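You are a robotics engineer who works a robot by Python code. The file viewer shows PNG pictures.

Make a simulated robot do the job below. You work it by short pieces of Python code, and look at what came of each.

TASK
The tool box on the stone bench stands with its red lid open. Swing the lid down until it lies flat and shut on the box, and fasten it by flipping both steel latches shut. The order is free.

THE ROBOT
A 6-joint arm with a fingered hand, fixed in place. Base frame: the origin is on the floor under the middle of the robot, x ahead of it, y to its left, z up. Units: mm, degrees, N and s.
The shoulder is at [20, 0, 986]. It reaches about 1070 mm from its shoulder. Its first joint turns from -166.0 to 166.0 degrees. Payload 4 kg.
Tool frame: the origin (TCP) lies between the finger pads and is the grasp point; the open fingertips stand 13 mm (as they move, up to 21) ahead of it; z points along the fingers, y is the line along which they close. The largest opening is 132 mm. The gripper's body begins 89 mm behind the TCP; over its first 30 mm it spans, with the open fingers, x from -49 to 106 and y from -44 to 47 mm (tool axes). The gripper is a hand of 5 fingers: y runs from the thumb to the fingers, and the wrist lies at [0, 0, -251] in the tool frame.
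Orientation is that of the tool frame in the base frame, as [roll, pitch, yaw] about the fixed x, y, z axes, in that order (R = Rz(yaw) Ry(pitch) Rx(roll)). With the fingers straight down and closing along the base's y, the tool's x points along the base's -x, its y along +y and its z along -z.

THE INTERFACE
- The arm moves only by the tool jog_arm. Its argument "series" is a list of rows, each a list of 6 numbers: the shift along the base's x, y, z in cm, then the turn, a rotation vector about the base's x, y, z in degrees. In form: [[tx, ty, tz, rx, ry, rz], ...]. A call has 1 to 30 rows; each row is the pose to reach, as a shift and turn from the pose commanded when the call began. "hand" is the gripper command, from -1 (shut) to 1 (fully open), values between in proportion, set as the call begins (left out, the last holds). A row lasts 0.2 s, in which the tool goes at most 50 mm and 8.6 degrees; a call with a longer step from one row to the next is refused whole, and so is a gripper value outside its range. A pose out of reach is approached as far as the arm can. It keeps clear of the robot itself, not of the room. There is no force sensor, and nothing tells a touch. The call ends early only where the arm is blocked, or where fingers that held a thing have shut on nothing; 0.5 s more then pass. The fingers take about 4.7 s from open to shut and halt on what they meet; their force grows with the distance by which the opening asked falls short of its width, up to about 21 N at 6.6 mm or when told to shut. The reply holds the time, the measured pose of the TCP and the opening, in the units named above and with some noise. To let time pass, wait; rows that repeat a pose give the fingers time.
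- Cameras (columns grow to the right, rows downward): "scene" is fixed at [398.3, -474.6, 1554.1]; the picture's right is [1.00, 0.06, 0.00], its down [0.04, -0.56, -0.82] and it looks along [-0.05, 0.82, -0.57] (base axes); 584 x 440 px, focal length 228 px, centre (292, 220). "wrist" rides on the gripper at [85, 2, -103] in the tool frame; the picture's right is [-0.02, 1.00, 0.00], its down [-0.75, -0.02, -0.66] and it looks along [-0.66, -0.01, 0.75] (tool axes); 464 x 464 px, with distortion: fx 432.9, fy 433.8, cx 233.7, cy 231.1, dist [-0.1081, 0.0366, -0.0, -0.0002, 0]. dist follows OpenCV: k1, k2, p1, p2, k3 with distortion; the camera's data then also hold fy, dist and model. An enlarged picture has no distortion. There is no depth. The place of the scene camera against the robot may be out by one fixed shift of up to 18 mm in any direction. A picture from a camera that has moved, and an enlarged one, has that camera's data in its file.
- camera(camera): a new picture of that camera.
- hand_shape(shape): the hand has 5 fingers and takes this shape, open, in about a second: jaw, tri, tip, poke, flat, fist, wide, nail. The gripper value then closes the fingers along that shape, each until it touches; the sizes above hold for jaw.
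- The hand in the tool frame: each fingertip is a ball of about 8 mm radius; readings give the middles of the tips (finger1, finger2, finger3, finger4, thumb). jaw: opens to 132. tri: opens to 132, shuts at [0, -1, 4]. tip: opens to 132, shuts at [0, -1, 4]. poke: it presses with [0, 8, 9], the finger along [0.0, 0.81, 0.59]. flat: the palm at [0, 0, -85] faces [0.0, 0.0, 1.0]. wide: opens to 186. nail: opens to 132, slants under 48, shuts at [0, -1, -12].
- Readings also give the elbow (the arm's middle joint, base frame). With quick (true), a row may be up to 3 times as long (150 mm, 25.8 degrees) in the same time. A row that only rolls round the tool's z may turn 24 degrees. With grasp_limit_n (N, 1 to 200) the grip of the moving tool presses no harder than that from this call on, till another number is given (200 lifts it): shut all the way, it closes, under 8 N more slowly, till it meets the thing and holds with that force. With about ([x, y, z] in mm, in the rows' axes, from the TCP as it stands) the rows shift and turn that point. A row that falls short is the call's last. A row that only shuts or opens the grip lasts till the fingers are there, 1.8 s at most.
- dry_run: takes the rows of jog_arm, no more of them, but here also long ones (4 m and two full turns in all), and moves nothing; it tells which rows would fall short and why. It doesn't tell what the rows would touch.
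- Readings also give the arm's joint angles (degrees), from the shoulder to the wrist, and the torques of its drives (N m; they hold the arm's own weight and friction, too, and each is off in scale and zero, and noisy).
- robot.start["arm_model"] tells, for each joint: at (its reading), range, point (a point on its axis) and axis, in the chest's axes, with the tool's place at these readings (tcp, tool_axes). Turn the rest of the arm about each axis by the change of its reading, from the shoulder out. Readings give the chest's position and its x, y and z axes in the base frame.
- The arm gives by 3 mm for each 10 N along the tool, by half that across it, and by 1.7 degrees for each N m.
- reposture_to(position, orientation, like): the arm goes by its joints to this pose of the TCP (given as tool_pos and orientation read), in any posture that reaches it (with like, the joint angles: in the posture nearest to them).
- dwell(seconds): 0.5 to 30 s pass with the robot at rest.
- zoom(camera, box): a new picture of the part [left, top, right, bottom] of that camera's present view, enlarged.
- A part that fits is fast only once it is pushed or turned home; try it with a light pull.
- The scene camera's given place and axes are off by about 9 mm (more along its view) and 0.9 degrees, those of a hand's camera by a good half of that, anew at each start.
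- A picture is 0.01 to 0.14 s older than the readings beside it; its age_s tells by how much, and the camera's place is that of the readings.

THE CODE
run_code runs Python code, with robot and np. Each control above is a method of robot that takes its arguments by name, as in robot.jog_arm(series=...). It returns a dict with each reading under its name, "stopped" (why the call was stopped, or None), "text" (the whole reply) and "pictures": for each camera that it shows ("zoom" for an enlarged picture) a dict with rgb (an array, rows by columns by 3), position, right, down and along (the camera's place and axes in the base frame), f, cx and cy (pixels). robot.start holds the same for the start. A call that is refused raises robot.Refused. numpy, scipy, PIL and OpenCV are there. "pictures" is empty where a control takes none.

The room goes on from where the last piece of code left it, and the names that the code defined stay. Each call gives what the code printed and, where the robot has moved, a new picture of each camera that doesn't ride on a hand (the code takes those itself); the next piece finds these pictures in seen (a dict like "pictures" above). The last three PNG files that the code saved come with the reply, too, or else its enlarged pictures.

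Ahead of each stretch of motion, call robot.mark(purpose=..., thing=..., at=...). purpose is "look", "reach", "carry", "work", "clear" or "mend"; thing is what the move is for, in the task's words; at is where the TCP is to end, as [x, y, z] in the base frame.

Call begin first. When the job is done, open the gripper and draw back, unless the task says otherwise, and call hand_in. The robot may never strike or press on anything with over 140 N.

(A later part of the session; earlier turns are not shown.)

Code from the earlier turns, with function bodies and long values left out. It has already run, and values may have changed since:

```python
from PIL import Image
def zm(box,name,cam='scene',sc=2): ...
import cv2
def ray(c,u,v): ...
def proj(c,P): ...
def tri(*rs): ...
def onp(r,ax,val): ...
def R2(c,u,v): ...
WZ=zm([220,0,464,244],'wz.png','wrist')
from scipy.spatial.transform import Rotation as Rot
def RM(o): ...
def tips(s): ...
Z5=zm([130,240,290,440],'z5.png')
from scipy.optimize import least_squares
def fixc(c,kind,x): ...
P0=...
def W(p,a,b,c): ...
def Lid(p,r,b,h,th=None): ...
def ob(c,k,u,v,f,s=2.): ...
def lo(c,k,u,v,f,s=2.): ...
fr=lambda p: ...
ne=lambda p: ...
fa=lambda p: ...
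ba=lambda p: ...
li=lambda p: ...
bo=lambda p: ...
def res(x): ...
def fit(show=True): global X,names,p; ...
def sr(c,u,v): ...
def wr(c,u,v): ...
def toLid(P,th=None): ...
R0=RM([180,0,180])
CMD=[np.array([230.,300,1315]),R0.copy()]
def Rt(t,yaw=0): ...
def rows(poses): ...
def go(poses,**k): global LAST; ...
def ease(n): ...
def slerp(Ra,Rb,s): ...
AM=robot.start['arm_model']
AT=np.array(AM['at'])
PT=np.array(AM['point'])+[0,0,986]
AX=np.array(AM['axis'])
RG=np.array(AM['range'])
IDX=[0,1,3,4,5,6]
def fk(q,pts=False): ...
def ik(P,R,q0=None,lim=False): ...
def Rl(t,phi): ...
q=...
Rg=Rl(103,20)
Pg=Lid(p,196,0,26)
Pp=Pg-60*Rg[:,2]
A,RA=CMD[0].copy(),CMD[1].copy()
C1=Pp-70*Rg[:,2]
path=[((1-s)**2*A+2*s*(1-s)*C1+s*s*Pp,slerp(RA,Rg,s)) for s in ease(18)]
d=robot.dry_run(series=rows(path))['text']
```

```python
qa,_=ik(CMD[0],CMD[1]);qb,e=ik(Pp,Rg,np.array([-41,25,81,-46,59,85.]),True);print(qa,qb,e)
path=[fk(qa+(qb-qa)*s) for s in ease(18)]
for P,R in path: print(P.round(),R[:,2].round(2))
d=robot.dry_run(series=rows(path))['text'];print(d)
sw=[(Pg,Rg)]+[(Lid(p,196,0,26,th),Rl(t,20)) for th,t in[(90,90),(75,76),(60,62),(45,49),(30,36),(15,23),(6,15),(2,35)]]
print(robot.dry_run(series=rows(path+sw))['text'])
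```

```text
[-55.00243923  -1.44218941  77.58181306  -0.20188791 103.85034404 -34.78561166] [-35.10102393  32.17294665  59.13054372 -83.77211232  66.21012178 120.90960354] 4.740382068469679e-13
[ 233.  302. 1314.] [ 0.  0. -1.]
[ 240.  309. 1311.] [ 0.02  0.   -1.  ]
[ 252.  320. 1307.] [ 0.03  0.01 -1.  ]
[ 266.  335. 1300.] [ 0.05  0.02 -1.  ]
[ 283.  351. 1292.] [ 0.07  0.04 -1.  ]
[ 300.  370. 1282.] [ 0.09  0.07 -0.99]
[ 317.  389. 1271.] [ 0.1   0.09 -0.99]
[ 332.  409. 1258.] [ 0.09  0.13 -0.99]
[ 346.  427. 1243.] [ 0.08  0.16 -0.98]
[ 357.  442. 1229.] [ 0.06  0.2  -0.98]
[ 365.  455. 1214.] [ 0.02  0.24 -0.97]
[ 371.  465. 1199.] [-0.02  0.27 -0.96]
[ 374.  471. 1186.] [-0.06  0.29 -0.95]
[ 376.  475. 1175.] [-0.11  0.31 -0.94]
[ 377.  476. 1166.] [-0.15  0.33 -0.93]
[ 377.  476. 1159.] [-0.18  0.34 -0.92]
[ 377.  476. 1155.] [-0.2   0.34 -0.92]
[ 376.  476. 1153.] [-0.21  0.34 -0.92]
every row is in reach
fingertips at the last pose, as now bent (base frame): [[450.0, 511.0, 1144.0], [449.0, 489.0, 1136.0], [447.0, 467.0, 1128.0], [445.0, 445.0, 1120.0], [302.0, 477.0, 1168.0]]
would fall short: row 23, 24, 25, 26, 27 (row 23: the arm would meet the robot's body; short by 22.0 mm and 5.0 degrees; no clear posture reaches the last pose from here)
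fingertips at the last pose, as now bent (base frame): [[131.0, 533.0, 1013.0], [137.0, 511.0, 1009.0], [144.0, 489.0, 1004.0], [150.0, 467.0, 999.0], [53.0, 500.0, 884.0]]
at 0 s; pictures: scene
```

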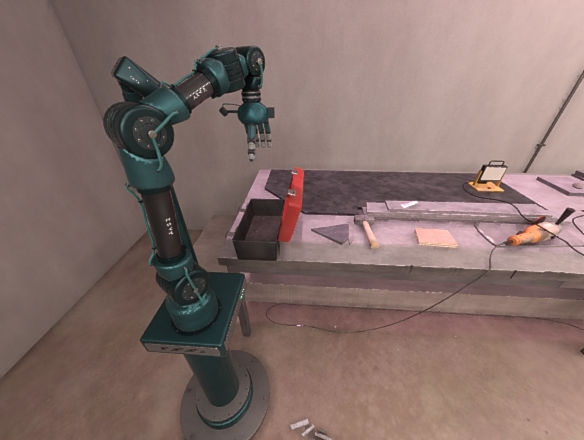

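```python
Z8=zm([80,40,280,320],'z8.png')
def dr(poses):
    t=robot.dry_run(series=rows(poses))['text'].split('\n')[0];return t
pre=[path[i] for i in(4,7,9,11,13,17)]+[(Pg,Rg)]
mid=[(Lid(p,196,0,26,th),Rl(t,20)) for th,t in[(90,90),(75,80)]]
for y in(387,497,607):
  for t,phi in[(90,0),(80,0),(70,0),(60,0),(45,0),(90,20),(75,20),(60,20),(45,20),(90,40),(70,40),(50,40)]:
    P=np.array([60,y,930]);R=Rl(t,phi)
    q,e=ik(P,R,np.array([-85,20,110,0,45,60.]),True)
    print(y,t,phi,q.round(0),round(e),dr(pre+mid+[(P,R)])[:130])
```

```text
z8.png {'f': 358.7, 'cx': 458.9, 'cy': 282.9} (440, 584, 3)
387 90 0 [-84.  11. 128.  -0.  41.  84.] 0 would fall short: row 3, 10 (row 3: the arm can't take that pose from this posture; short by 39.0 mm and 12.0 degrees; no clear po
387 80 0 [-93.  11. 129.  13.  40.  85.] 0 would fall short: row 3, 10 (row 3: the arm can't take that pose from this posture; short by 39.0 mm and 12.0 degrees; no clear po
387 70 0 [-102.   13.  129.   25.   39.   86.] 0 would fall short: row 3, 10 (row 3: the arm can't take that pose from this posture; short by 39.0 mm and 12.0 degrees; no clear po
387 60 0 [-110.   17.  129.   37.   38.   88.] 0 would fall short: row 3, 10 (row 3: the arm can't take that pose from this posture; short by 39.0 mm and 12.0 degrees; no clear po
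387 45 0 [-119.   25.  129.   52.   38.   90.] 0 would fall short: row 3, 10 (row 3: the arm can't take that pose from this posture; short by 39.0 mm and 12.0 degrees; no clear po
387 90 20 [-82.   3. 142.  -3.  15.  83.] 0 would fall short: row 3 (row 3: the arm can't take that pose from this posture; short by 39.0 mm and 12.0 degrees; another posture
387 75 20 [-99.   5. 143.  17.  13.  89.] 0 would fall short: row 3, 10 (row 3: the arm can't take that pose from this posture; short by 39.0 mm and 12.0 degrees; no clear po
387 60 20 [-114.   11.  144.   36.   14.   96.] 0 would fall short: row 3, 10 (row 3: the arm can't take that pose from this posture; short by 39.0 mm and 12.0 degrees; no clear po
387 45 20 [-124.   20.  144.   50.   16.  101.] 0 would fall short: row 3, 10 (row 3: the arm can't take that pose from this posture; short by 39.0 mm and 12.0 degrees; no clear po
387 90 40 [-78.   2. 147.  -7.   0.  79.] 31 would fall short: row 3, 10 (row 3: the arm can't take that pose from this posture; short by 39.0 mm and 12.0 degrees; no clear po
387 70 40 [-103.    5.  147.   22.    1.   91.] 36 would fall short: row 3, 10 (row 3: the arm can't take that pose from this posture; short by 39.0 mm and 12.0 degrees; no clear po
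387 50 40 [-122.   16.  147.   47.    5.  101.] 40 would fall short: row 3, 10 (row 3: the arm can't take that pose from this posture; short by 39.0 mm and 12.0 degrees; no clear po
497 90 0 [-85.  22. 110.  -0.  48.  85.] 0 would fall short: row 3, 10 (row 3: the arm can't take that pose from this posture; short by 39.0 mm and 12.0 degrees; another pos
497 80 0 [-93.  22. 111.  15.  46.  82.] 0 would fall short: row 3, 10 (row 3: the arm can't take that pose from this posture; short by 39.0 mm and 12.0 degrees; no clear po
497 70 0 [-100.   24.  111.   28.   45.   80.] 0 would fall short: row 3, 10 (row 3: the arm can't take that pose from this posture; short by 39.0 mm and 12.0 degrees; no clear po
497 60 0 [-106.   28.  110.   41.   43.   78.] 0 would fall short: row 3, 10 (row 3: the arm can't take that pose from this posture; short by 39.0 mm and 12.0 degrees; no clear po
497 45 0 [-113.   34.  109.   58.   40.   75.] 0 would fall short: row 3, 10 (row 3: the arm can't take that pose from this posture; short by 39.0 mm and 12.0 degrees; no clear po
497 90 20 [-84.  15. 126.  -2.  20.  85.] 0 would fall short: row 3, 10 (row 3: the arm can't take that pose from this posture; short by 39.0 mm and 12.0 degrees; no clear po
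497 75 20 [-96.  16. 126.  17.  18.  86.] 0 would fall short: row 3, 10 (row 3: the arm can't take that pose from this posture; short by 39.0 mm and 12.0 degrees; no clear po
497 60 20 [-107.   20.  127.   35.   17.   87.] 0 would fall short: row 3, 10 (row 3: the arm can't take that pose from this posture; short by 39.0 mm and 12.0 degrees; no clear po
497 45 20 [-116.   27.  126.   51.   16.   88.] 0 would fall short: row 3, 10 (row 3: the arm can't take that pose from this posture; short by 39.0 mm and 12.0 degrees; no clear po
497 90 40 [-82.  13. 140.  -5. -12.  83.] 0 would fall short: row 3, 10 (row 3: the arm can't take that pose from this posture; short by 39.0 mm and 12.0 degrees; no clear po
497 70 40 [-100.   15.  141.   22.  -14.   90.] 0 would fall short: row 3, 10 (row 3: the arm can't take that pose from this posture; short by 39.0 mm and 12.0 degrees; no clear po
497 50 40 [-114.   23.  142.   47.  -13.   98.] 0 would fall short: row 3, 10 (row 3: the arm can't take that pose from this posture; short by 39.0 mm and 12.0 degrees; no clear po
607 90 0 [-86.  34.  89.  -0.  57.  86.] 0 would fall short: row 3, 10 (row 3: the arm can't take that pose from this posture; short by 39.0 mm and 12.0 degrees; another pos
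607 80 0 [-93.  34.  89.  18.  56.  78.] 0 would fall short: row 3, 10 (row 3: the arm can't take that pose from this posture; short by 39.0 mm and 12.0 degrees; another pos
607 70 0 [-99.  36.  88.  35.  53.  70.] 0 would fall short: row 3, 10 (row 3: the arm can't take that pose from this posture; short by 39.0 mm and 12.0 degrees; no clear po
607 60 0 [-104.   40.   87.   49.   50.   64.] 0 would fall short: row 3, 10 (row 3: the arm can't take that pose from this posture; short by 39.0 mm and 12.0 degrees; no clear po
607 45 0 [-110.   46.   83.   68.   44.   57.] 0 would fall short: row 3, 10 (row 3: the arm can't take that pose from this posture; short by 39.0 mm and 12.0 degrees; no clear po
607 90 20 [-85.  26. 107.  -2.  27.  86.] 0 would fall short: row 3, 10 (row 3: the arm can't take that pose from this posture; short by 39.0 mm and 12.0 degrees; another pos
607 75 20 [-95.  27. 108.  18.  26.  82.] 0 would fall short: row 3, 10 (row 3: the arm can't take that pose from this posture; short by 39.0 mm and 12.0 degrees; no clear po
607 60 20 [-104.   30.  107.   36.   23.   78.] 0 would fall short: row 3, 10 (row 3: the arm can't take that pose from this posture; short by 39.0 mm and 12.0 degrees; no clear po
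607 45 20 [-111.   36.  106.   52.   20.   76.] 0 would fall short: row 3, 10 (row 3: the arm can't take that pose from this posture; short by 39.0 mm and 12.0 degrees; no clear po
607 90 40 [-84.  22. 123.  -4.  -5.  85.] 0 would fall short: row 3, 10 (row 3: the arm can't take that pose from this posture; short by 39.0 mm and 12.0 degrees; another pos
607 70 40 [-97.  24. 123.  20.  -7.  85.] 0 would fall short: row 3, 10 (row 3: the arm can't take that pose from this posture; short by 39.0 mm and 12.0 degrees; no clear po
607 50 40 [-108.   30.  123.   42.   -8.   85.] 0 would fall short: row 3, 10 (row 3: the arm can't take that pose from this posture; short by 39.0 mm and 12.0 degrees; no clear po
at 0 s; pictures: scene, z8.png
```

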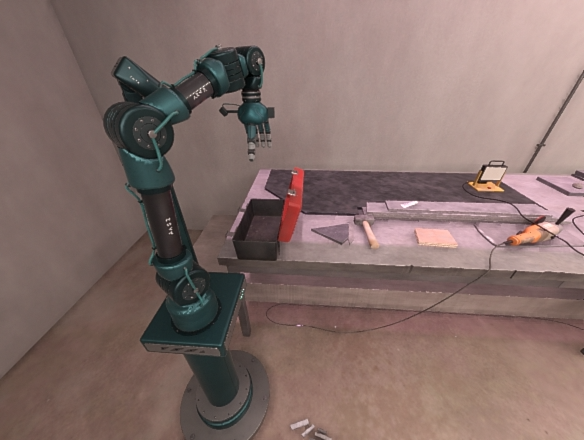

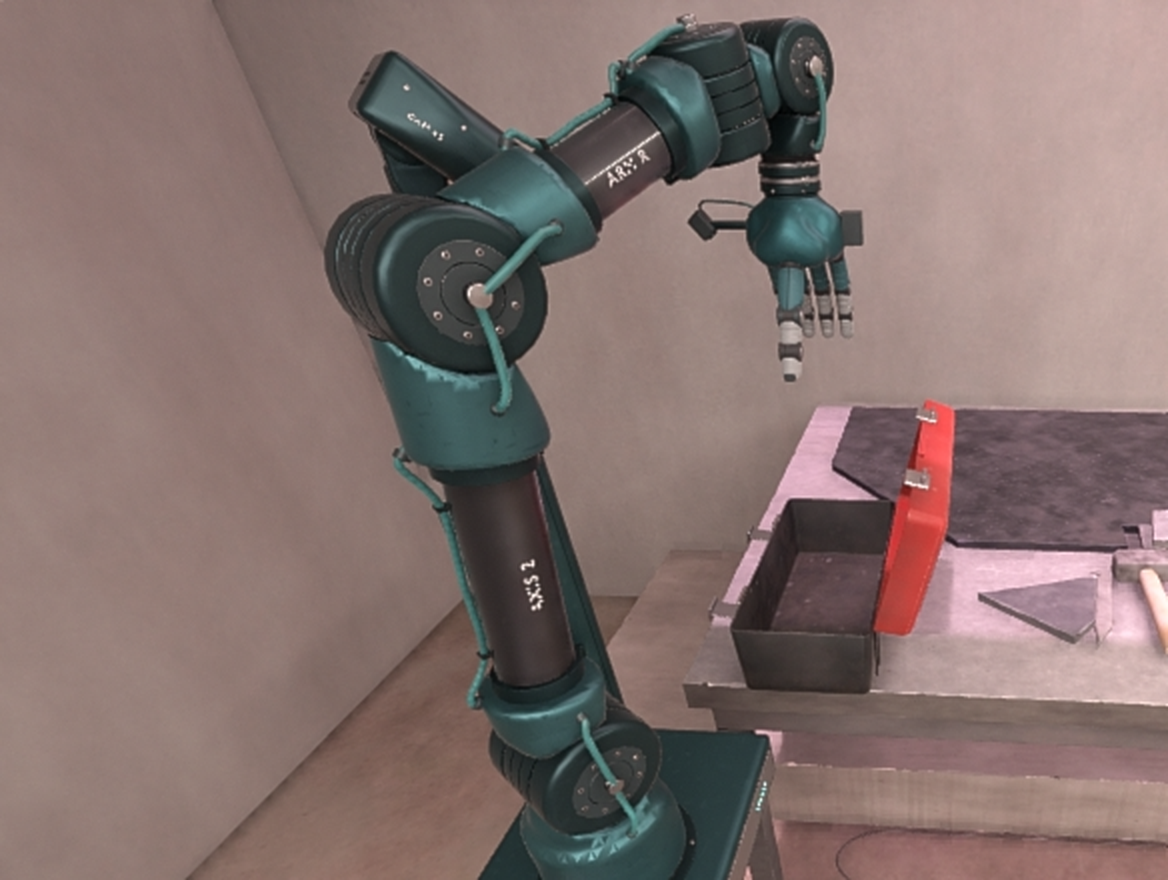

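```python
import time
for uv in[(738,148),(650,470),(275,440)]: print(onp(sr(Z5,*uv),2,810))
for y in(120,160,200,240): print(y,onp(sr(Z8,598,680),1,y),onp(sr(Z8,415,185),1,y),onp(sr(Z8,370,80),1,y),onp(sr(Z8,500,150),1,y))
pre=path+[(Pg,Rg)]+mid
t0=time.time()
for y in(387,497,607):
  for phi in(0,20,40):
    if y==387 and phi==40: continue
    ts=[110,100,95,90,85,80,75,70,60]
    ps=[(np.array([60,y,930]),Rl(t,phi)) for t in ts]
    d=dr(pre+ps)
    import re
    m=re.search(r'row (\d+)',d);k=int(m.group(1))-len(pre)-1 if m else None
    print(y,phi,ts[k] if k is not None and k>=0 else k, ik(*ps[k],np.array([-85,20,110,0,45,60.]),True)[0].round() if k is not None and k>=0 else '',d[d.find('('):][:100])
print(time.time()-t0)
```

```text
[153.9 208.5 810. ]
[ 161.7 -100.7  810. ]
[-122.3  -96.1  810. ]
120 [ -4.4 120.  983.9] [ -17.8  120.  1486.5] [ -24.1  120.  1551.9] [  56.   120.  1509.7]
160 [-31.9 160.  945.2] [ -46.2  160.  1482.1] [ -52.9  160.  1552. ] [  32.7  160.  1506.9]
200 [-59.3 200.  906.4] [ -74.5  200.  1477.7] [ -81.7  200.  1552.1] [   9.4  200.  1504.1]
240 [-86.8 240.  867.6] [-102.9  240.  1473.3] [-110.5  240.  1552.2] [ -14.   240.  1501.3]
387 0 110 [-67.  15. 127. -26.  44.  84.] (row 22: the arm would meet the robot's body; short by 86.0 mm and 12.0 degrees; no clear posture re
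387 20 75 [-99.   5. 143.  17.  13.  89.] (row 28: the arm would meet the robot's body; short by 1.0 mm and 6.0 degrees; no clear posture reac
497 0 110 [-71.  26. 108. -29.  49.  93.] (row 22: the arm would meet the robot's body; short by 214.0 mm and 31.0 degrees; no clear posture r
497 20 110 [-68.  19. 124. -27.  22.  86.] (row 22: the arm would meet the robot's body; short by 136.0 mm and 16.0 degrees; no clear posture r
497 40 100 [-73.  14. 140. -19. -10.  80.] (row 23: the arm would meet the robot's body; short by 1.0 mm and 7.0 degrees; no clear posture reac
607 0 110 [-74.  38.  85. -37.  57. 105.] (row 22: the arm would meet the robot's body; short by 261.0 mm and 35.0 degrees; no clear posture r
607 20 110 [-73.  29. 105. -28.  28.  93.] (row 22: the arm would meet the robot's body; short by 242.0 mm and 27.0 degrees; no clear posture r
607 40 110 [-72.  25. 121. -27.  -3.  87.] (row 22: the arm would meet the robot's body; short by 196.0 mm and 26.0 degrees; no clear posture r
8.0056312084198
at 0 s; pictures: scene
```

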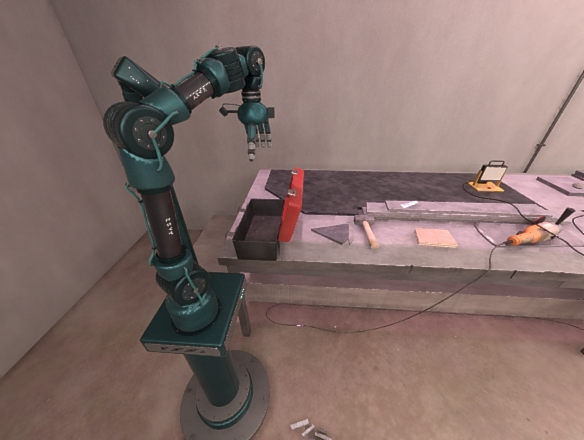

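```python
def firstfail(ps):
    d=dr(ps);m=re.search(r'row (\d+)',d)
    return (int(m.group(1))-1 if m else None),d[d.find('('):][:90]
for j2,j3,j5 in[(2,143,15),(5,135,30),(5,115,30),(11,128,41),(13,140,0),(16,126,20),(22,110,48),(22,123,0),(26,107,27),(34,89,57),(45,75,70),(35,120,0)]:
    q1=np.array([-58,j2,j3,0,j5,0.])
    qs=[qa+(q1-qa)*s for s in np.arange(1,11)/10]+[np.r_[-58-2.5*i,q1[1:]] for i in range(1,21)]
    k,d=firstfail([fk(q) for q in qs])
    print(j2,j3,k,None if k is None else (qs[k].round(1),fk(qs[k])[0].round()),d)
```

```text
2 143 23 (array([-93.,   2., 143.,   0.,  15.,   0.]), array([  0., 380., 933.])) (row 24: the arm would meet the robot's body; short by 4.0 mm and 1.0 degrees; no clear po
5 135 23 (array([-93.,   5., 135.,   0.,  30.,   0.]), array([ -0., 383., 940.])) (row 24: the arm would meet the robot's body; short by 4.0 mm and 1.0 degrees; no clear po
5 115 24 (array([-95.5,   5. , 115. ,   0. ,  30. ,   0. ]), array([ -31.,  533., 1074.])) (row 25: the arm would meet the robot's body; short by 18.0 mm and 2.0 degrees; no clear p
11 128 13 (array([-68.,  11., 128.,   0.,  41.,   0.]), array([167., 363., 930.])) (row 14: the arm would meet the robot's body; short by 18.0 mm and 3.0 degrees; no clear p
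13 140 13 (array([-68.,  13., 140.,   0.,   0.,   0.]), array([190., 421., 896.])) (row 14: the arm would meet the robot's body; short by 23.0 mm and 3.0 degrees; no clear p
16 126 14 (array([-70.5,  16. , 126. ,   0. ,  20. ,   0. ]), array([185., 465., 916.])) (row 15: the arm would meet the robot's body; short by 23.0 mm and 3.0 degrees; no clear p
22 110 22 (array([-90.5,  22. , 110. ,   0. ,  48. ,   0. ]), array([ 16., 500., 932.])) (row 23: the arm would meet the robot's body; short by 5.0 mm and 1.0 degrees; no clear po
22 123 22 (array([-90.5,  22. , 123. ,   0. ,   0. ,   0. ]), array([ 15., 590., 917.])) (row 23: the arm would meet the robot's body; short by 6.0 mm and 1.0 degrees; no clear po
26 107 22 (array([-90.5,  26. , 107. ,   0. ,  27. ,   0. ]), array([ 15., 610., 927.])) (row 23: the arm would meet the robot's body; short by 4.0 mm and 0.0 degrees; no clear po
34 89 24 (array([-95.5,  34. ,  89. ,   0. ,  57. ,   0. ]), array([-38., 607., 928.])) (row 25: the arm would meet the robot's body; short by 19.0 mm and 2.0 degrees; no clear p
45 75 24 (array([-95.5,  45. ,  75. ,   0. ,  70. ,   0. ]), array([-41., 633., 888.])) (row 25: the arm would meet the robot's body; short by 20.0 mm and 2.0 degrees; no clear p
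35 120 24 (array([-95.5,  35. , 120. ,   0. ,   0. ,   0. ]), array([-36., 585., 801.])) (row 25: the arm would meet the robot's body; short by 18.0 mm and 2.0 degrees; no clear p
at 0 s; pictures: scene
```

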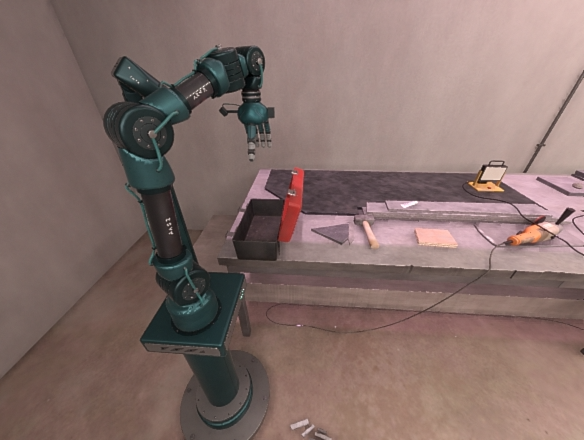

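```python
BY=58
def cage(th,t,phi,g,r_th,h_th):
    R=Rl(t,phi);tip=Lid(p,r_th,BY,h_th,th);return tip-R@np.array([0,-(g/2+10),3]),R
def ftips(P,R,g): return np.array([P+R@np.array([x,g/2+8,5]) for x in(35,12,-12,-35)])
Rg=Rl(93,15);Pg=Lid(p,188,BY,26);Pp=Pg-65*Rg[:,2]
qb,e=ik(Pp,Rg,np.array([-55,25,81,0,70,60.]),True);print(qb,e,Pg,Pp)
path=[fk(qa+(qb-qa)*s) for s in ease(18)]
print(np.array([P for P,R in path]).round())
sw=[(Pg,Rg)]
for th,t,phi,g,r,h in[(90,91,13,80,185,-30),(70,87,9,80,186,-20),(55,81,6,80,187,-15),(40,75,3,120,189,-16),(20,67,0,120,194,-16),(7,61,0,120,199,-16)]:
    P,R=cage(th,t,phi,g,r,h);sw.append((P,R));print(th,P.round(),ik(P,R,qb,True)[0].round(),[toLid(f,th)[[0,2]].tolist() for f in ftips(P,R,g)[[0,3]]])
la=[(np.array([40,607,1000]),Rl(84,0)),(np.array([25,607,860]),Rl(87,0)),(np.array([25,387,860]),Rl(89,-28)),(np.array([67,387,915]),Rl(82,-28))]
for P,R in la: print(ik(P,R,qb,True)[0].round())
print(dr(path+sw+la))
```

```text
[-46.23796904  30.67143771  59.54300281 -54.29249071  74.62534822 100.91444908] 5.091219935863436e-13 [ 362.06948541  554.24862698 1090.43721066] [ 365.35540778  537.42538905 1153.13634446]
[[ 232.  302. 1314.]
 [ 238.  309. 1312.]
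 [ 247.  320. 1307.]
 [ 258.  334. 1301.]
 [ 271.  351. 1294.]
 [ 284.  370. 1285.]
 [ 298.  391. 1274.]
 [ 311.  412. 1261.]
 [ 324.  433. 1248.]
 [ 334.  453. 1234.]
 [ 343.  472. 1219.]
 [ 351.  489. 1205.]
 [ 356.  504. 1191.]
 [ 360.  516. 1179.]
 [ 363.  525. 1168.]
 [ 364.  532. 1160.]
 [ 365.  536. 1155.]
 [ 365.  537. 1153.]]
90 [ 309.  554. 1102.] [-57.  24.  78. -20.  66.  76.] [[189.2, 67.9], [173.5, 68.0]]
70 [ 256.  555. 1089.] [-66.  22.  84.  -2.  65.  68.] [[160.8, 74.5], [150.2, 71.7]]
55 [ 218.  555. 1071.] [-65.  41.  51. -84.  96. 149.] [[145.7, 73.6], [138.8, 70.8]]
40 [ 201.  555. 1045.] [-69.  44.  52. -84. 103. 155.] [[109.9, 96.8], [106.6, 95.0]]
20 [165. 556. 997.] [-77.  49.  53. -84. 112. 167.] [[91.9, 76.6], [91.5, 76.7]]
7 [149. 556. 960.] [-80.  53.  53. -84. 115. 172.] [[86.4, 63.5], [86.0, 63.5]]
[-93.  31.  83.  15.  66.  79.]
[-91.  38.  93.   4.  48.  88.]
[-90.  31. 114.   2.  62.  89.]
[-79.  46.  88. -84. 101. 171.]
would fall short: row 25, 26, 27, 29 (row 25: the arm would meet the robot's body; short by 12.0 mm and 2.0 degrees; no clear posture reaches the last pose from here; it does with the tool turned by [1.0, 13.0, -7.0] degrees about the base axes)
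at 0 s; pictures: scene
```

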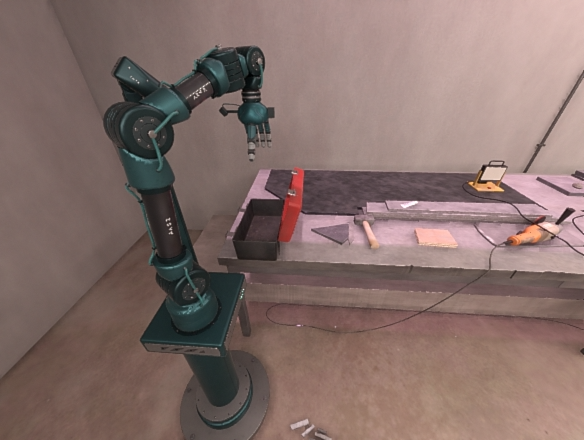

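```python
QS=np.array([-75,25,100,0,55,70.])
for P,R in sw+la: print(ik(P,R,QS,True)[0].round(1))
for j2,j3,j5 in[(18,110,50),(20,100,50),(24,100,50),(27,100,50),(30,100,50),(33,100,50),(38,93,50),(45,90,40)]:
    q1=np.array([-58,j2,j3,0,j5,0.])
    qs=[qa+(q1-qa)*s for s in np.arange(1,11)/10]+[np.r_[a,q1[1:]] for a in[-63,-67,-70,-73,-76,-79,-82]+list(range(-84,-97,-1))]
    k,d=firstfail([fk(q) for q in qs])
    print(j2,j3,k,None if k is None else (qs[k].round(1),fk(qs[k])[0].round()),d)
```

```text
[-50.1  29.   72.7 -29.7  65.6  79. ]
[-56.7  24.4  78.  -19.8  66.   75.7]
[-66.2  21.9  83.6  -2.1  65.2  68. ]
[-75.5  21.5  87.5  15.4  62.1  60.9]
[-82.1  23.5  89.6  28.5  58.6  56.2]
[-90.7  27.5  94.   39.3  52.   58. ]
[-95.2  30.6  97.9  43.4  45.4  62. ]
[-92.6  30.6  83.3  14.7  65.7  79.2]
[-91.4  38.3  93.3   4.5  48.4  88. ]
[-90.1  31.2 114.4   1.7  62.4  89.1]
[-91.1  26.9 111.8  18.2  68.7  77.8]
18 110 14 (array([-76.,  18., 110.,   0.,  50.,   0.]), array([140., 479., 967.])) (row 15: the arm would meet the robot's body; short by 21.0 mm and 3.0 degrees; no clear p
20 100 24 (array([-91.,  20., 100.,   0.,  50.,   0.]), array([  10.,  567., 1008.])) (row 25: the arm would meet the robot's body; short by 11.0 mm and 1.0 degrees; no clear p
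24 100 24 (array([-91.,  24., 100.,   0.,  50.,   0.]), array([ 10., 567., 969.])) (row 25: the arm would meet the robot's body; short by 11.0 mm and 1.0 degrees; no clear p
27 100 25 (array([-92.,  27., 100.,   0.,  50.,   0.]), array([  0., 565., 939.])) (row 26: the arm would meet the robot's body; short by 13.0 mm and 1.0 degrees; no clear p
30 100 28 (array([-95.,  30., 100.,   0.,  50.,   0.]), array([-29., 560., 909.])) (row 29: the arm would meet the robot's body; short by 12.0 mm and 1.0 degrees; no clear p
33 100 28 (array([-95.,  33., 100.,   0.,  50.,   0.]), array([-29., 555., 880.])) (row 29: the arm would meet the robot's body; short by 12.0 mm and 1.0 degrees; no clear p
38 93 27 (array([-94.,  38.,  93.,   0.,  50.,   0.]), array([-22., 602., 864.])) (row 28: the arm would meet the robot's body; short by 4.0 mm and 0.0 degrees; no clear po
45 90 27 (array([-94.,  45.,  90.,   0.,  40.,   0.]), array([-26., 651., 804.])) (row 28: the arm would meet the robot's body; short by 4.0 mm and 0.0 degrees; no clear po
at 0 s; pictures: scene
```

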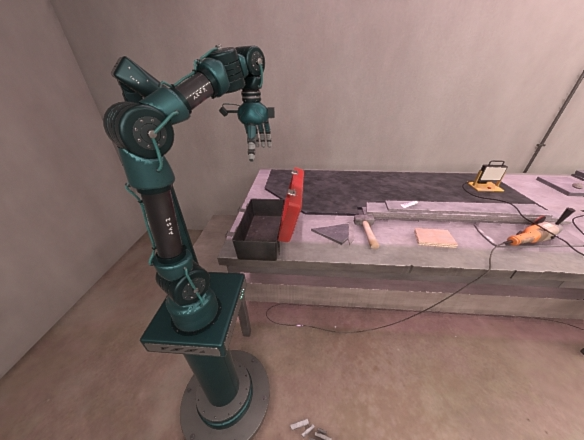

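```python
d=dr(path);print(d)
if 'fall short' not in d:
    robot.mark(purpose='reach',thing='red lid',at=Pg.round().tolist())
    go(path,hand=0.21)
    w=robot.camera(camera='wrist');W1=w['pictures']['wrist'];T1=tips(w);print(T1)
    Image.fromarray(W1['rgb']).resize((928,928),Image.LANCZOS).save('w1.png')
    Z7=zm([255,125,345,193],'z7.png')
```

```text
every row is in reach
time_s: 4.0
tool_pos: [364.9, 539.1, 1153.7]
orientation: [-176.9, -15.1, 89.2]
finger_gap: 78.6
shape: jaw
fingertips: [[34.7, 48.5, 5.4], [12.0, 48.1, 4.3], [-12.5, 47.5, 4.9], [-34.5, 47.2, 5.1], [0.8, -49.9, 3.1]]
joint angles: [-46.0, 31.5, 0.0, 58.0, -57.4, 74.9, 103.7]
joint torques: [-0.22, -25.43, 0.4, -8.22, -0.04, -0.39, -0.02]
elbow: [209.4, 195.1, 1350.9]
joints allow a turn about the tool's z of: [70.0, -300.0]
chest position: [-0.9, 0.8, 985.8]
chest axes: [[1.0, 0.0, 0.0], [0.0, 1.0, 0.0], [0.0, 0.0, 1.0]]
stopped None err [-0.5  1.7  0.6] [ 0.12 -0.01  0.  ]
Traceback (most recent call last):
  File "code16", line 6, in <module>
    w=robot.camera(camera='wrist');W1=w['pictures']['wrist'];T1=tips(w);print(T1)
                                                                ~~~~^^^
  File "code4", line 4, in tips
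    def tips(s): return np.array(s['tool_pos'])+np.array(s['fingertips'])@RM(s['orientation']).T
                                 ~^^^^^^^^^^^^
KeyError: 'tool_pos'
at 4 s; pictures: scene
```

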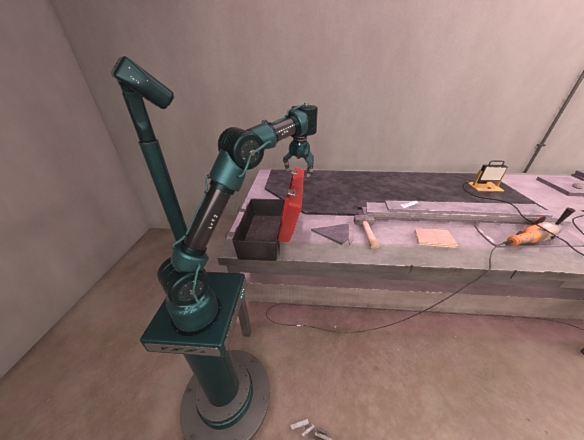

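```python
T1=tips(LAST);print(T1)
def model_lines(th):
    L=[];D,Lh=p['D'],p['L']
    def loop(ps): 
        for i in range(len(ps)): L.append((ps[i],ps[(i+1)%len(ps)]))
    loop([W(p,a,b,p['zr']) for a,b in[(-D,-Lh),(-D,Lh),(-p['g'],Lh),(-p['g'],-Lh)]])
    for h in(0,51): loop([Lid(p,r,b,h,th) for r,b in[(D,-Lh),(D,Lh),(2,Lh),(2,-Lh)]])
    for s in(-1,1):
        loop([Lid(p,p['kr'],s*p['bl']+u*p['kw'],p[k],th) for u,k in[(-1,'k0'),(1,'k0'),(1,'k1'),(-1,'k1')]])
        loop([W(p,a,s*p['bl']+u*p['lw'],p['lc']) for u,a in[(-1,p['la']),(1,p['la']),(1,-D-8),(-1,-D-8)]])
    return L
def overlay(c,k,th,name):
    im=np.array(Image.fromarray(c['rgb']).resize((c['rgb'].shape[1]*2,c['rgb'].shape[0]*2),Image.LANCZOS));cc=fixc(c,k,X)
    for A,B in model_lines(th):
        Q=A+np.linspace(0,1,40)[:,None]*(B-A);v=Q-cc['position'];Q=Q[(v@cc['along'])/np.linalg.norm(v,axis=1)>.7]
        if len(Q):
            for u,v in proj(cc,Q)*2: cv2.circle(im,(int(u),int(v)),1,(0,255,0),-1)
    Image.fromarray(im).save(name)
def wcam(name):
    c=robot.camera(camera='wrist')['pictures']['wrist'];Image.fromarray(c['rgb']).resize((928,928),Image.LANCZOS).save(name);return c
W1=wcam('w1.png');overlay(W1,'w',None,'w1o.png')
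Z7=zm([258,135,342,198],'z7.png');print(proj(fixc(Z7,'s',X),T1)*2,proj(fixc(W1,'w',X),T1)*2,proj(W1,T1)*2)
```

```text
[[ 413.52922225  574.01425654 1155.00132012]
 [ 412.87925532  551.81316795 1150.16921823]
 [ 411.91954618  528.31781921 1143.23974884]
 [ 411.31330477  507.13161897 1137.33150116]
 [ 314.92247691  540.67372899 1153.52517768]]
z7.png {'f': 1586.8, 'cx': 236.4, 'cy': 592.0} (440, 584, 3)
[[704.89537861 448.97088779]
 [702.38018242 486.94887581]
 [698.58899997 533.54854752]
 [695.9106766  575.81082626]
 [408.44810182 483.05084277]] [[814.83214314 230.52451032]
 [781.11902808 368.34859657]
 [746.70539186 483.23338424]
 [722.42008503 568.53497848]
 [171.51931978 432.80644617]] [[821.10002106 206.73040291]
 [785.87453688 351.03761932]
 [750.1108502  470.34780093]
 [725.06331999 558.20437603]
 [155.33713164 423.18987705]]
at 4 s; pictures: w1.png, w1o.png, z7.png
```

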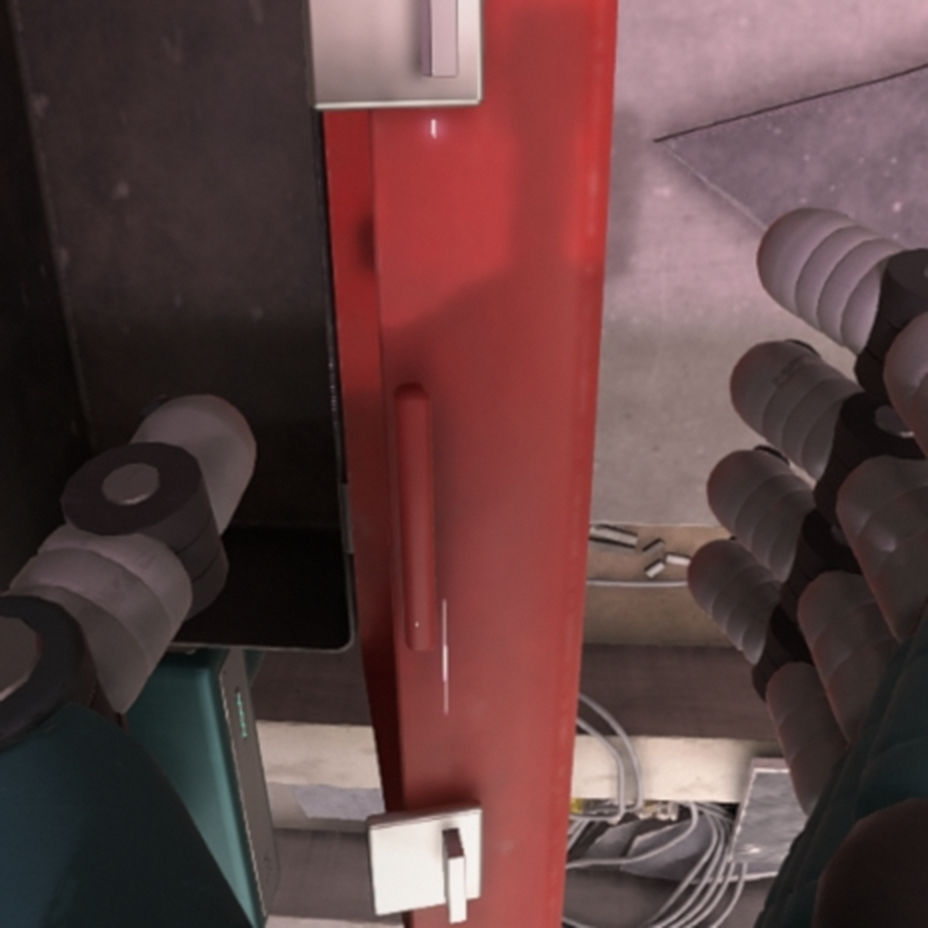

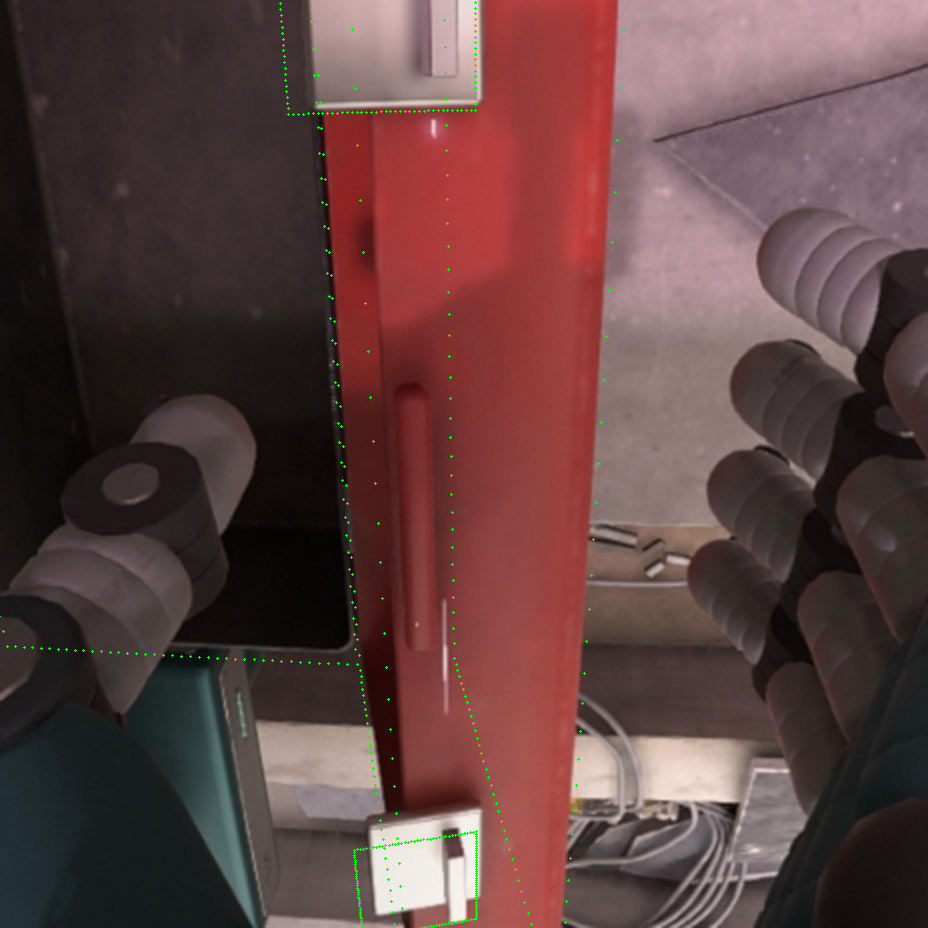

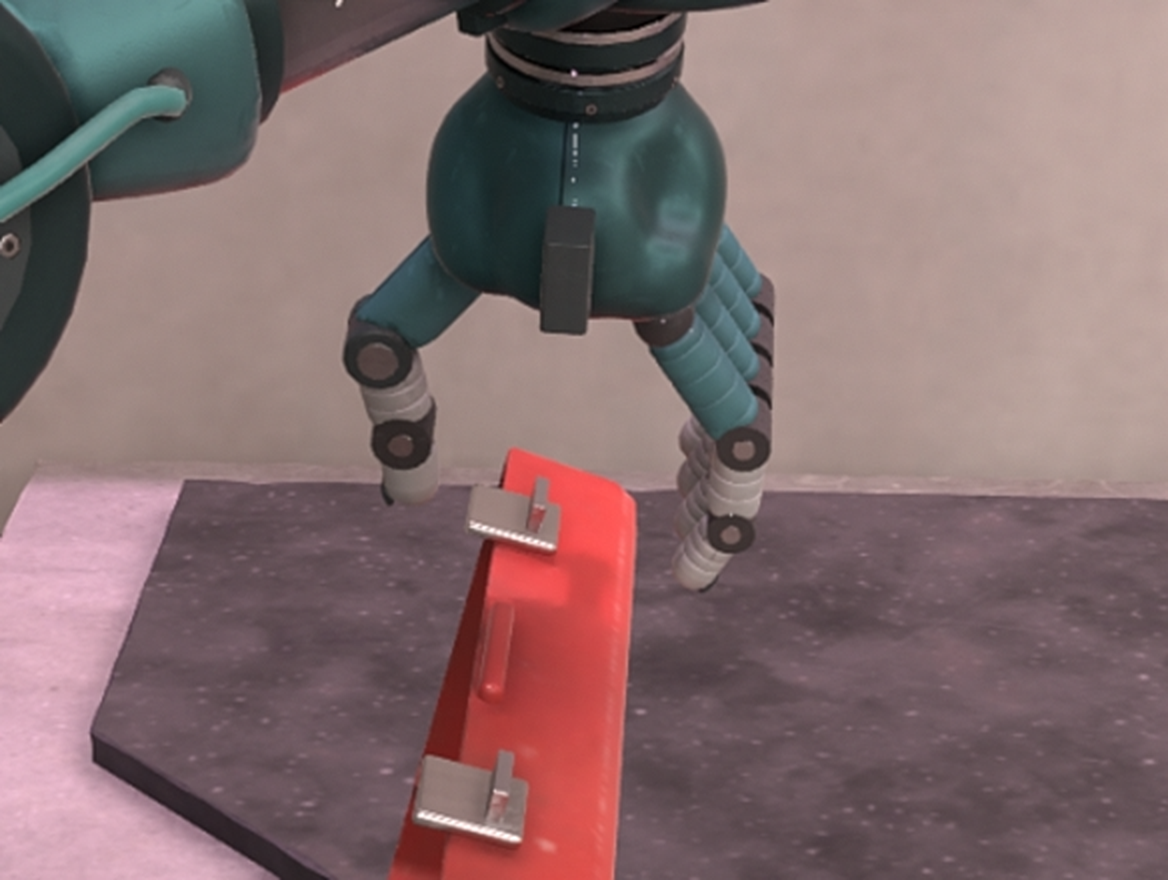

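```python
for i,(u,v) in {0:(808,258),1:(775,385),2:(745,489),3:(722,576),4:(197,450)}.items(): ob(W1,'w',u,v,lambda p,i=i,T=T1.copy():T[i],10)
ob(Z7,'s',696,570,lambda p:T1[3],4);ob(Z7,'s',410,479,lambda p:T1[4],4)
ob(W1,'w',316,106,lambda p:Lid(p,p['kr'],p['bl']-p['kw'],p['k0']),4)
ob(W1,'w',482,103,lambda p:Lid(p,p['kr'],p['bl']-p['kw'],p['k1']),4)
ob(W1,'w',368,826,lambda p:Lid(p,p['kr'],-p['bl']+p['kw'],p['k0']),3)
ob(W1,'w',481,811,lambda p:Lid(p,p['kr'],-p['bl']+p['kw'],p['k1']),3)
ob(W1,'w',375,915,lambda p:Lid(p,p['kr'],-p['bl']-p['kw'],p['k0']),3)
ob(W1,'w',480,902,lambda p:Lid(p,p['kr'],-p['bl']-p['kw'],p['k1']),3)
ob(W1,'w',346,484,lambda p:W(p,0,-p['bh']+p['hw'],0),4)
ob(W1,'w',350,552,lambda p:W(p,0,-p['bh']-p['hw'],0),4)
for u,v in[(372,130),(384,400),(402,780)]: lo(W1,'w',u,v,li,3)
for u,v in[(190,648),(325,652)]: lo(W1,'w',u,v,ne,2)
# nose: tip radius kn, h range n0..n1
P0.update(n0=9,n1=14);P0.pop('kc',None)
ob(W1,'w',431,76,lambda p:Lid(p,p['kn'],p['bl']-p['knw'],p['n0']),3)
ob(W1,'w',458,76,lambda p:Lid(p,p['kn'],p['bl']-p['knw'],p['n1']),3)
ob(W1,'w',447,858,lambda p:Lid(p,p['kn'],-p['bl']+p['knw'],p['n0']),3)
ob(W1,'w',465,856,lambda p:Lid(p,p['kn'],-p['bl']+p['knw'],p['n1']),3)
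ob(W1,'w',450,922,lambda p:Lid(p,p['kn'],-p['bl']-p['knw'],p['n0']),3)
ob(WZ,'w',383,740,lambda p:Lid(p,p['kn'],-p['bl']-p['knw'],p['n0']))
ob(WZ,'w',500,739,lambda p:Lid(p,p['kn'],-p['bl']+p['knw'],p['n0']))
ob(WZ,'w',381,753,lambda p:Lid(p,p['kn'],-p['bl']-p['knw'],p['n1']))
fit()
def onLid(r_,k,val,th=None):
    o,d=r_;a=toLid(o,th);b=(toLid(o+1000*d,th)-a)/1000;return (a+b*(val-a[k])/b[k]).round(1)
print('ridge',onLid(wr(W1,412,383),0,p['D']+2),onLid(wr(W1,420,650),0,p['D']+4),onLid(wr(W1,396,420),0,p['D']+2),onLid(wr(W1,431,420),0,p['D']+2))
print('top edge',onLid(wr(W1,612,100),0,p['D']-6),onLid(wr(W1,575,750),0,p['D']-6))
overlay(W1,'w',None,'w1o.png')
```

```text
[  2.79  -0.24  -0.78   0.38   0.04   0.23  -2.79  -2.03 -11.11   0.59   0.15  -0.43] cost 40.8519155834087
{'xh': (287.1, 0.9), 'yc': (500.6, 0.6), 'zh': (907.5, 1.7), 'psi': (-0.3, 0.2), 'th': (105.0, 0.2), 'D': (207.7, 1.1), 'L': (198.6, 0.8), 'H': (115.4, 1.4), 'bl': (111.7, 0.4), 'kw': (19.2, 0.2), 'k0': (-12.1, 0.5), 'k1': (21.5, 0.5), 'kr': (213.1, 1.1), 'g': (2.3, 0.7), 'bh': (111.6, 0.9), 'hw': (19.9, 0.7), 'zr': (-2.3, 0.9), 'la': (-256.6, 1.3), 'lc': (-29.6, 1.7), 'lw': (15.7, 1.4), 'tw': (16.7, 0.9), 't0': (-12.7, 2.3), 't1': (10.1, 1.5), 'pa': (-212.2, 1.2), 'pc': (-1.5, 1.2), 'pw': (22.4, 0.9), 'kn': (224.4, 1.2), 'knw': (13.9, 0.2), 'n0': (9.7, 0.5), 'n1': (14.4, 0.6)}
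[-0.4  0.3 -0.2 -0.1  0.3  0.4  0.8 -1.   1.4  2.7  0.6  2.2 -1.8 -0.9 -1.2 -1.4 -0.1  0.2  0.  -0.4 -0.5  1.2 -0.1  0.8 -0.4 -0.5 -0.3 -0.5 -0.4  0.8 -0.4  0.6  0.1
  0.7 -0.3  0.6  1.  -0.4  1.2 -0.5  0.9 -0.1  1.  -0.5 -0.3 -0.   0.3  0.1 -0.6  0.  -0.4 -0.2  1.4 -0.3 -0.3  0.5 -0.1 -0.1  1.5 -0.3 -0.5 -0.1  0.   0.2  0.1 -0.1
  0.5  0.   0.  -0.4  0.1 -0.2 -0.2  0.3 -0.3 -0.3 -0.5 -0.5 -0.9 -0.3 -0.5 -0.3 -2.1  0.3  0.6  0.2 -1.3  0.4  0.4 -0.8 -0.9  0.2  0.6 -1.7  0.3 -0.2  0.6  0.2  0.6
 -0.   0.4 -0.1  0.6  0.7  0.2  0.4  0.1  0.8  0.5 -0.5  0.7 -0.4 -0.1 -0.7  0.7  0.5  0.6 -0.4  0.4  0.   0.1  0.4 -0.3  0.3  0.8 -0.8 -1.   0.9  1.1  0.3 -0.3 -0.7
 -0.   0.   0.4  0.3 -0.3  0.4 -0.6  0.  -1.1]
ridge [209.7  35.5   6.2] [211.7 -34.6   5.6] [209.7  27.1   2.4] [209.7  26.4  10.2]
top edge [201.7  92.6  51.6] [201.7 -87.   52.4]
at 4 s; pictures: w1o.png
```

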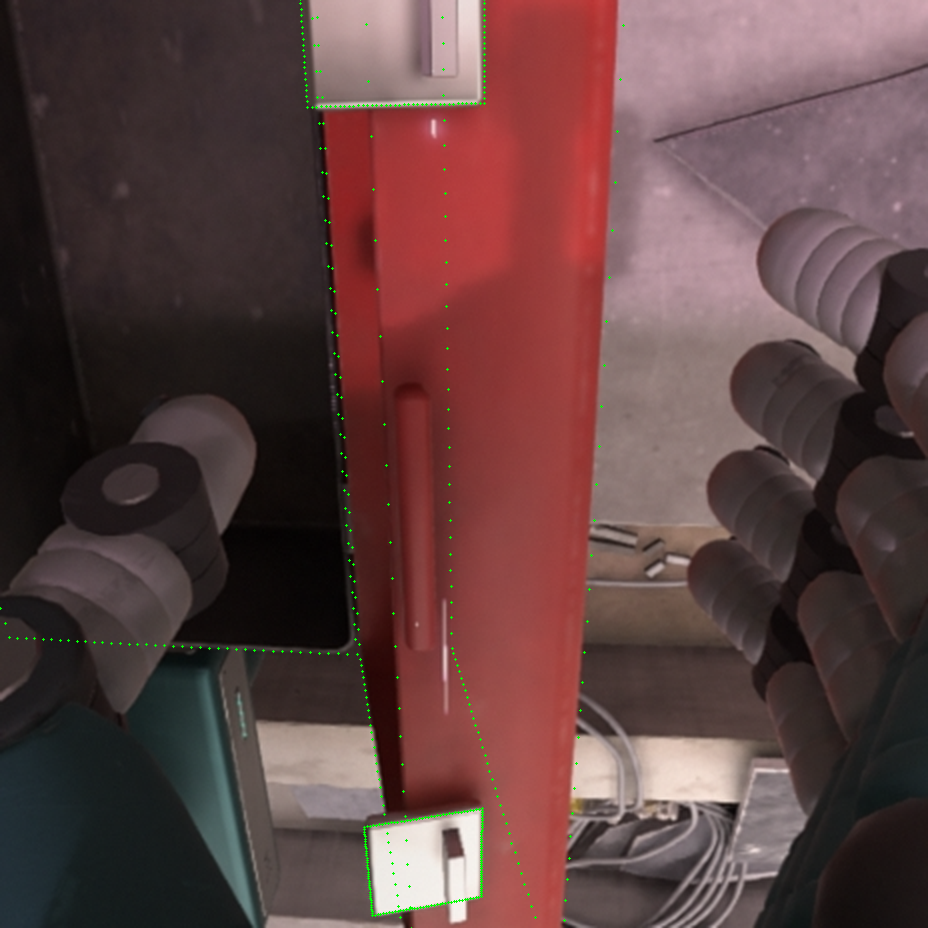

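```python
from scipy.interpolate import PchipInterpolator as PI
BY=62
def byf(th,t,phi,g,rf,hf):
    R=Rl(t,phi);return Lid(p,rf,BY,hf,th)-R@np.array([0,g/2+8,5]),R
K=np.array([[52,80,6,140,60.5],[70,87,9,160,60.5],[90,91,13,179,60.5],[100,92.5,14.5,183,62],[105,93,15,184,68]])
f1=PI(K[:,0],K[:,1:])
def pose1(th): t,phi,rf,hf=f1(th);return byf(th,t,phi,79,rf,hf)
Pg,Rg=pose1(105);A,RA=CMD[0].copy(),CMD[1].copy()
down=[(A+(Pg-A)*s,slerp(RA,Rg,s)) for s in ease(6)]
sw1=[pose1(105-53*s) for s in ease(18)]
print(Pg,sw1[-1][0],[ik(P,R,QS,True)[0].round().tolist() for P,R in sw1[::3]+sw1[-1:]])
d=dr(down+sw1);print(d)
if 'fall short' not in d:
    robot.mark(purpose='reach',thing='red lid',at=Pg.round().tolist())
    r=go(down)
    if not r['stopped']:
        robot.mark(purpose='work',thing='red lid',at=sw1[-1][0].round().tolist())
        go(sw1)
    T2=tips(LAST);print(T2)
    W2=wcam('w2.png');overlay(W2,'w',52,'w2o.png')
    Z9=zm([215,150,335,262],'z9.png')
```

```text
[ 353.578861    560.69750119 1074.96923249] [ 201.29744031  562.23029817 1051.747408  ] [[-52.0, 29.0, 75.0, -26.0, 63.0, 77.0], [-54.0, 27.0, 77.0, -23.0, 64.0, 77.0], [-59.0, 24.0, 80.0, -16.0, 65.0, 75.0], [-66.0, 22.0, 83.0, -5.0, 65.0, 71.0], [-72.0, 22.0, 87.0, 7.0, 62.0, 66.0], [-77.0, 22.0, 89.0, 15.0, 60.0, 63.0], [-78.0, 22.0, 89.0, 17.0, 59.0, 63.0]]
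every row is in reach
time_s: 5.7
tool_pos: [353.2, 560.3, 1075.0]
orientation: [-176.8, -15.1, 89.2]
finger_gap: 78.6
shape: jaw
fingertips: [[34.7, 48.5, 5.4], [12.0, 48.1, 4.3], [-12.5, 47.5, 4.9], [-34.5, 47.2, 5.1], [0.8, -49.9, 3.1]]
joint angles: [-51.4, 29.2, 0.0, 74.9, -27.2, 63.3, 77.3]
joint torques: [-0.63, -25.39, 0.27, -8.35, -0.07, -0.37, -0.04]
elbow: [180.9, 200.3, 1364.0]
joints allow a turn about the tool's z of: [90.0, -250.0]
chest position: [-0.9, 0.8, 985.8]
chest axes: [[1.0, 0.0, 0.0], [0.0, 1.0, 0.0], [0.0, 0.0, 1.0]]
stopped None err [-0.4 -0.4  0. ] [0.12 0.09 0.03]
time_s: 9.6
tool_pos: [201.8, 563.3, 1052.8]
orientation: [170.2, -5.8, 91.2]
finger_gap: 79.6
shape: jaw
fingertips: [[34.6, 47.9, 6.8], [12.0, 48.1, 4.3], [-12.5, 47.5, 4.9], [-34.5, 47.2, 5.1], [0.1, -50.7, 3.1]]
joint angles: [-77.9, 22.4, 0.0, 89.1, 16.3, 59.5, 62.4]
joint torques: [-0.05, -22.19, 0.31, -7.89, 0.42, -0.48, 0.08]
elbow: [62.7, 207.3, 1394.0]
joints allow a turn about the tool's z of: [110.0, -230.0]
chest position: [-0.9, 0.8, 985.8]
chest axes: [[1.0, 0.0, 0.0], [0.0, 1.0, 0.0], [0.0, 0.0, 1.0]]
stopped None err [0.5 1.1 1.1] [-0.11  0.25  0.18]
[[ 249.43003238  598.58133829 1057.74137463]
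 [ 249.6778018   575.84484234 1057.94227822]
 [ 249.69778524  551.53542147 1054.77657806]
 [ 249.89411159  529.67243907 1052.30646542]
 [ 152.35149844  563.54475126 1041.18553531]]
z9.png {'f': 896.7, 'cx': 358.8, 'cy': 275.0} (440, 584, 3)
at 10 s; pictures: scene, w2.png, w2o.png, z9.png
```

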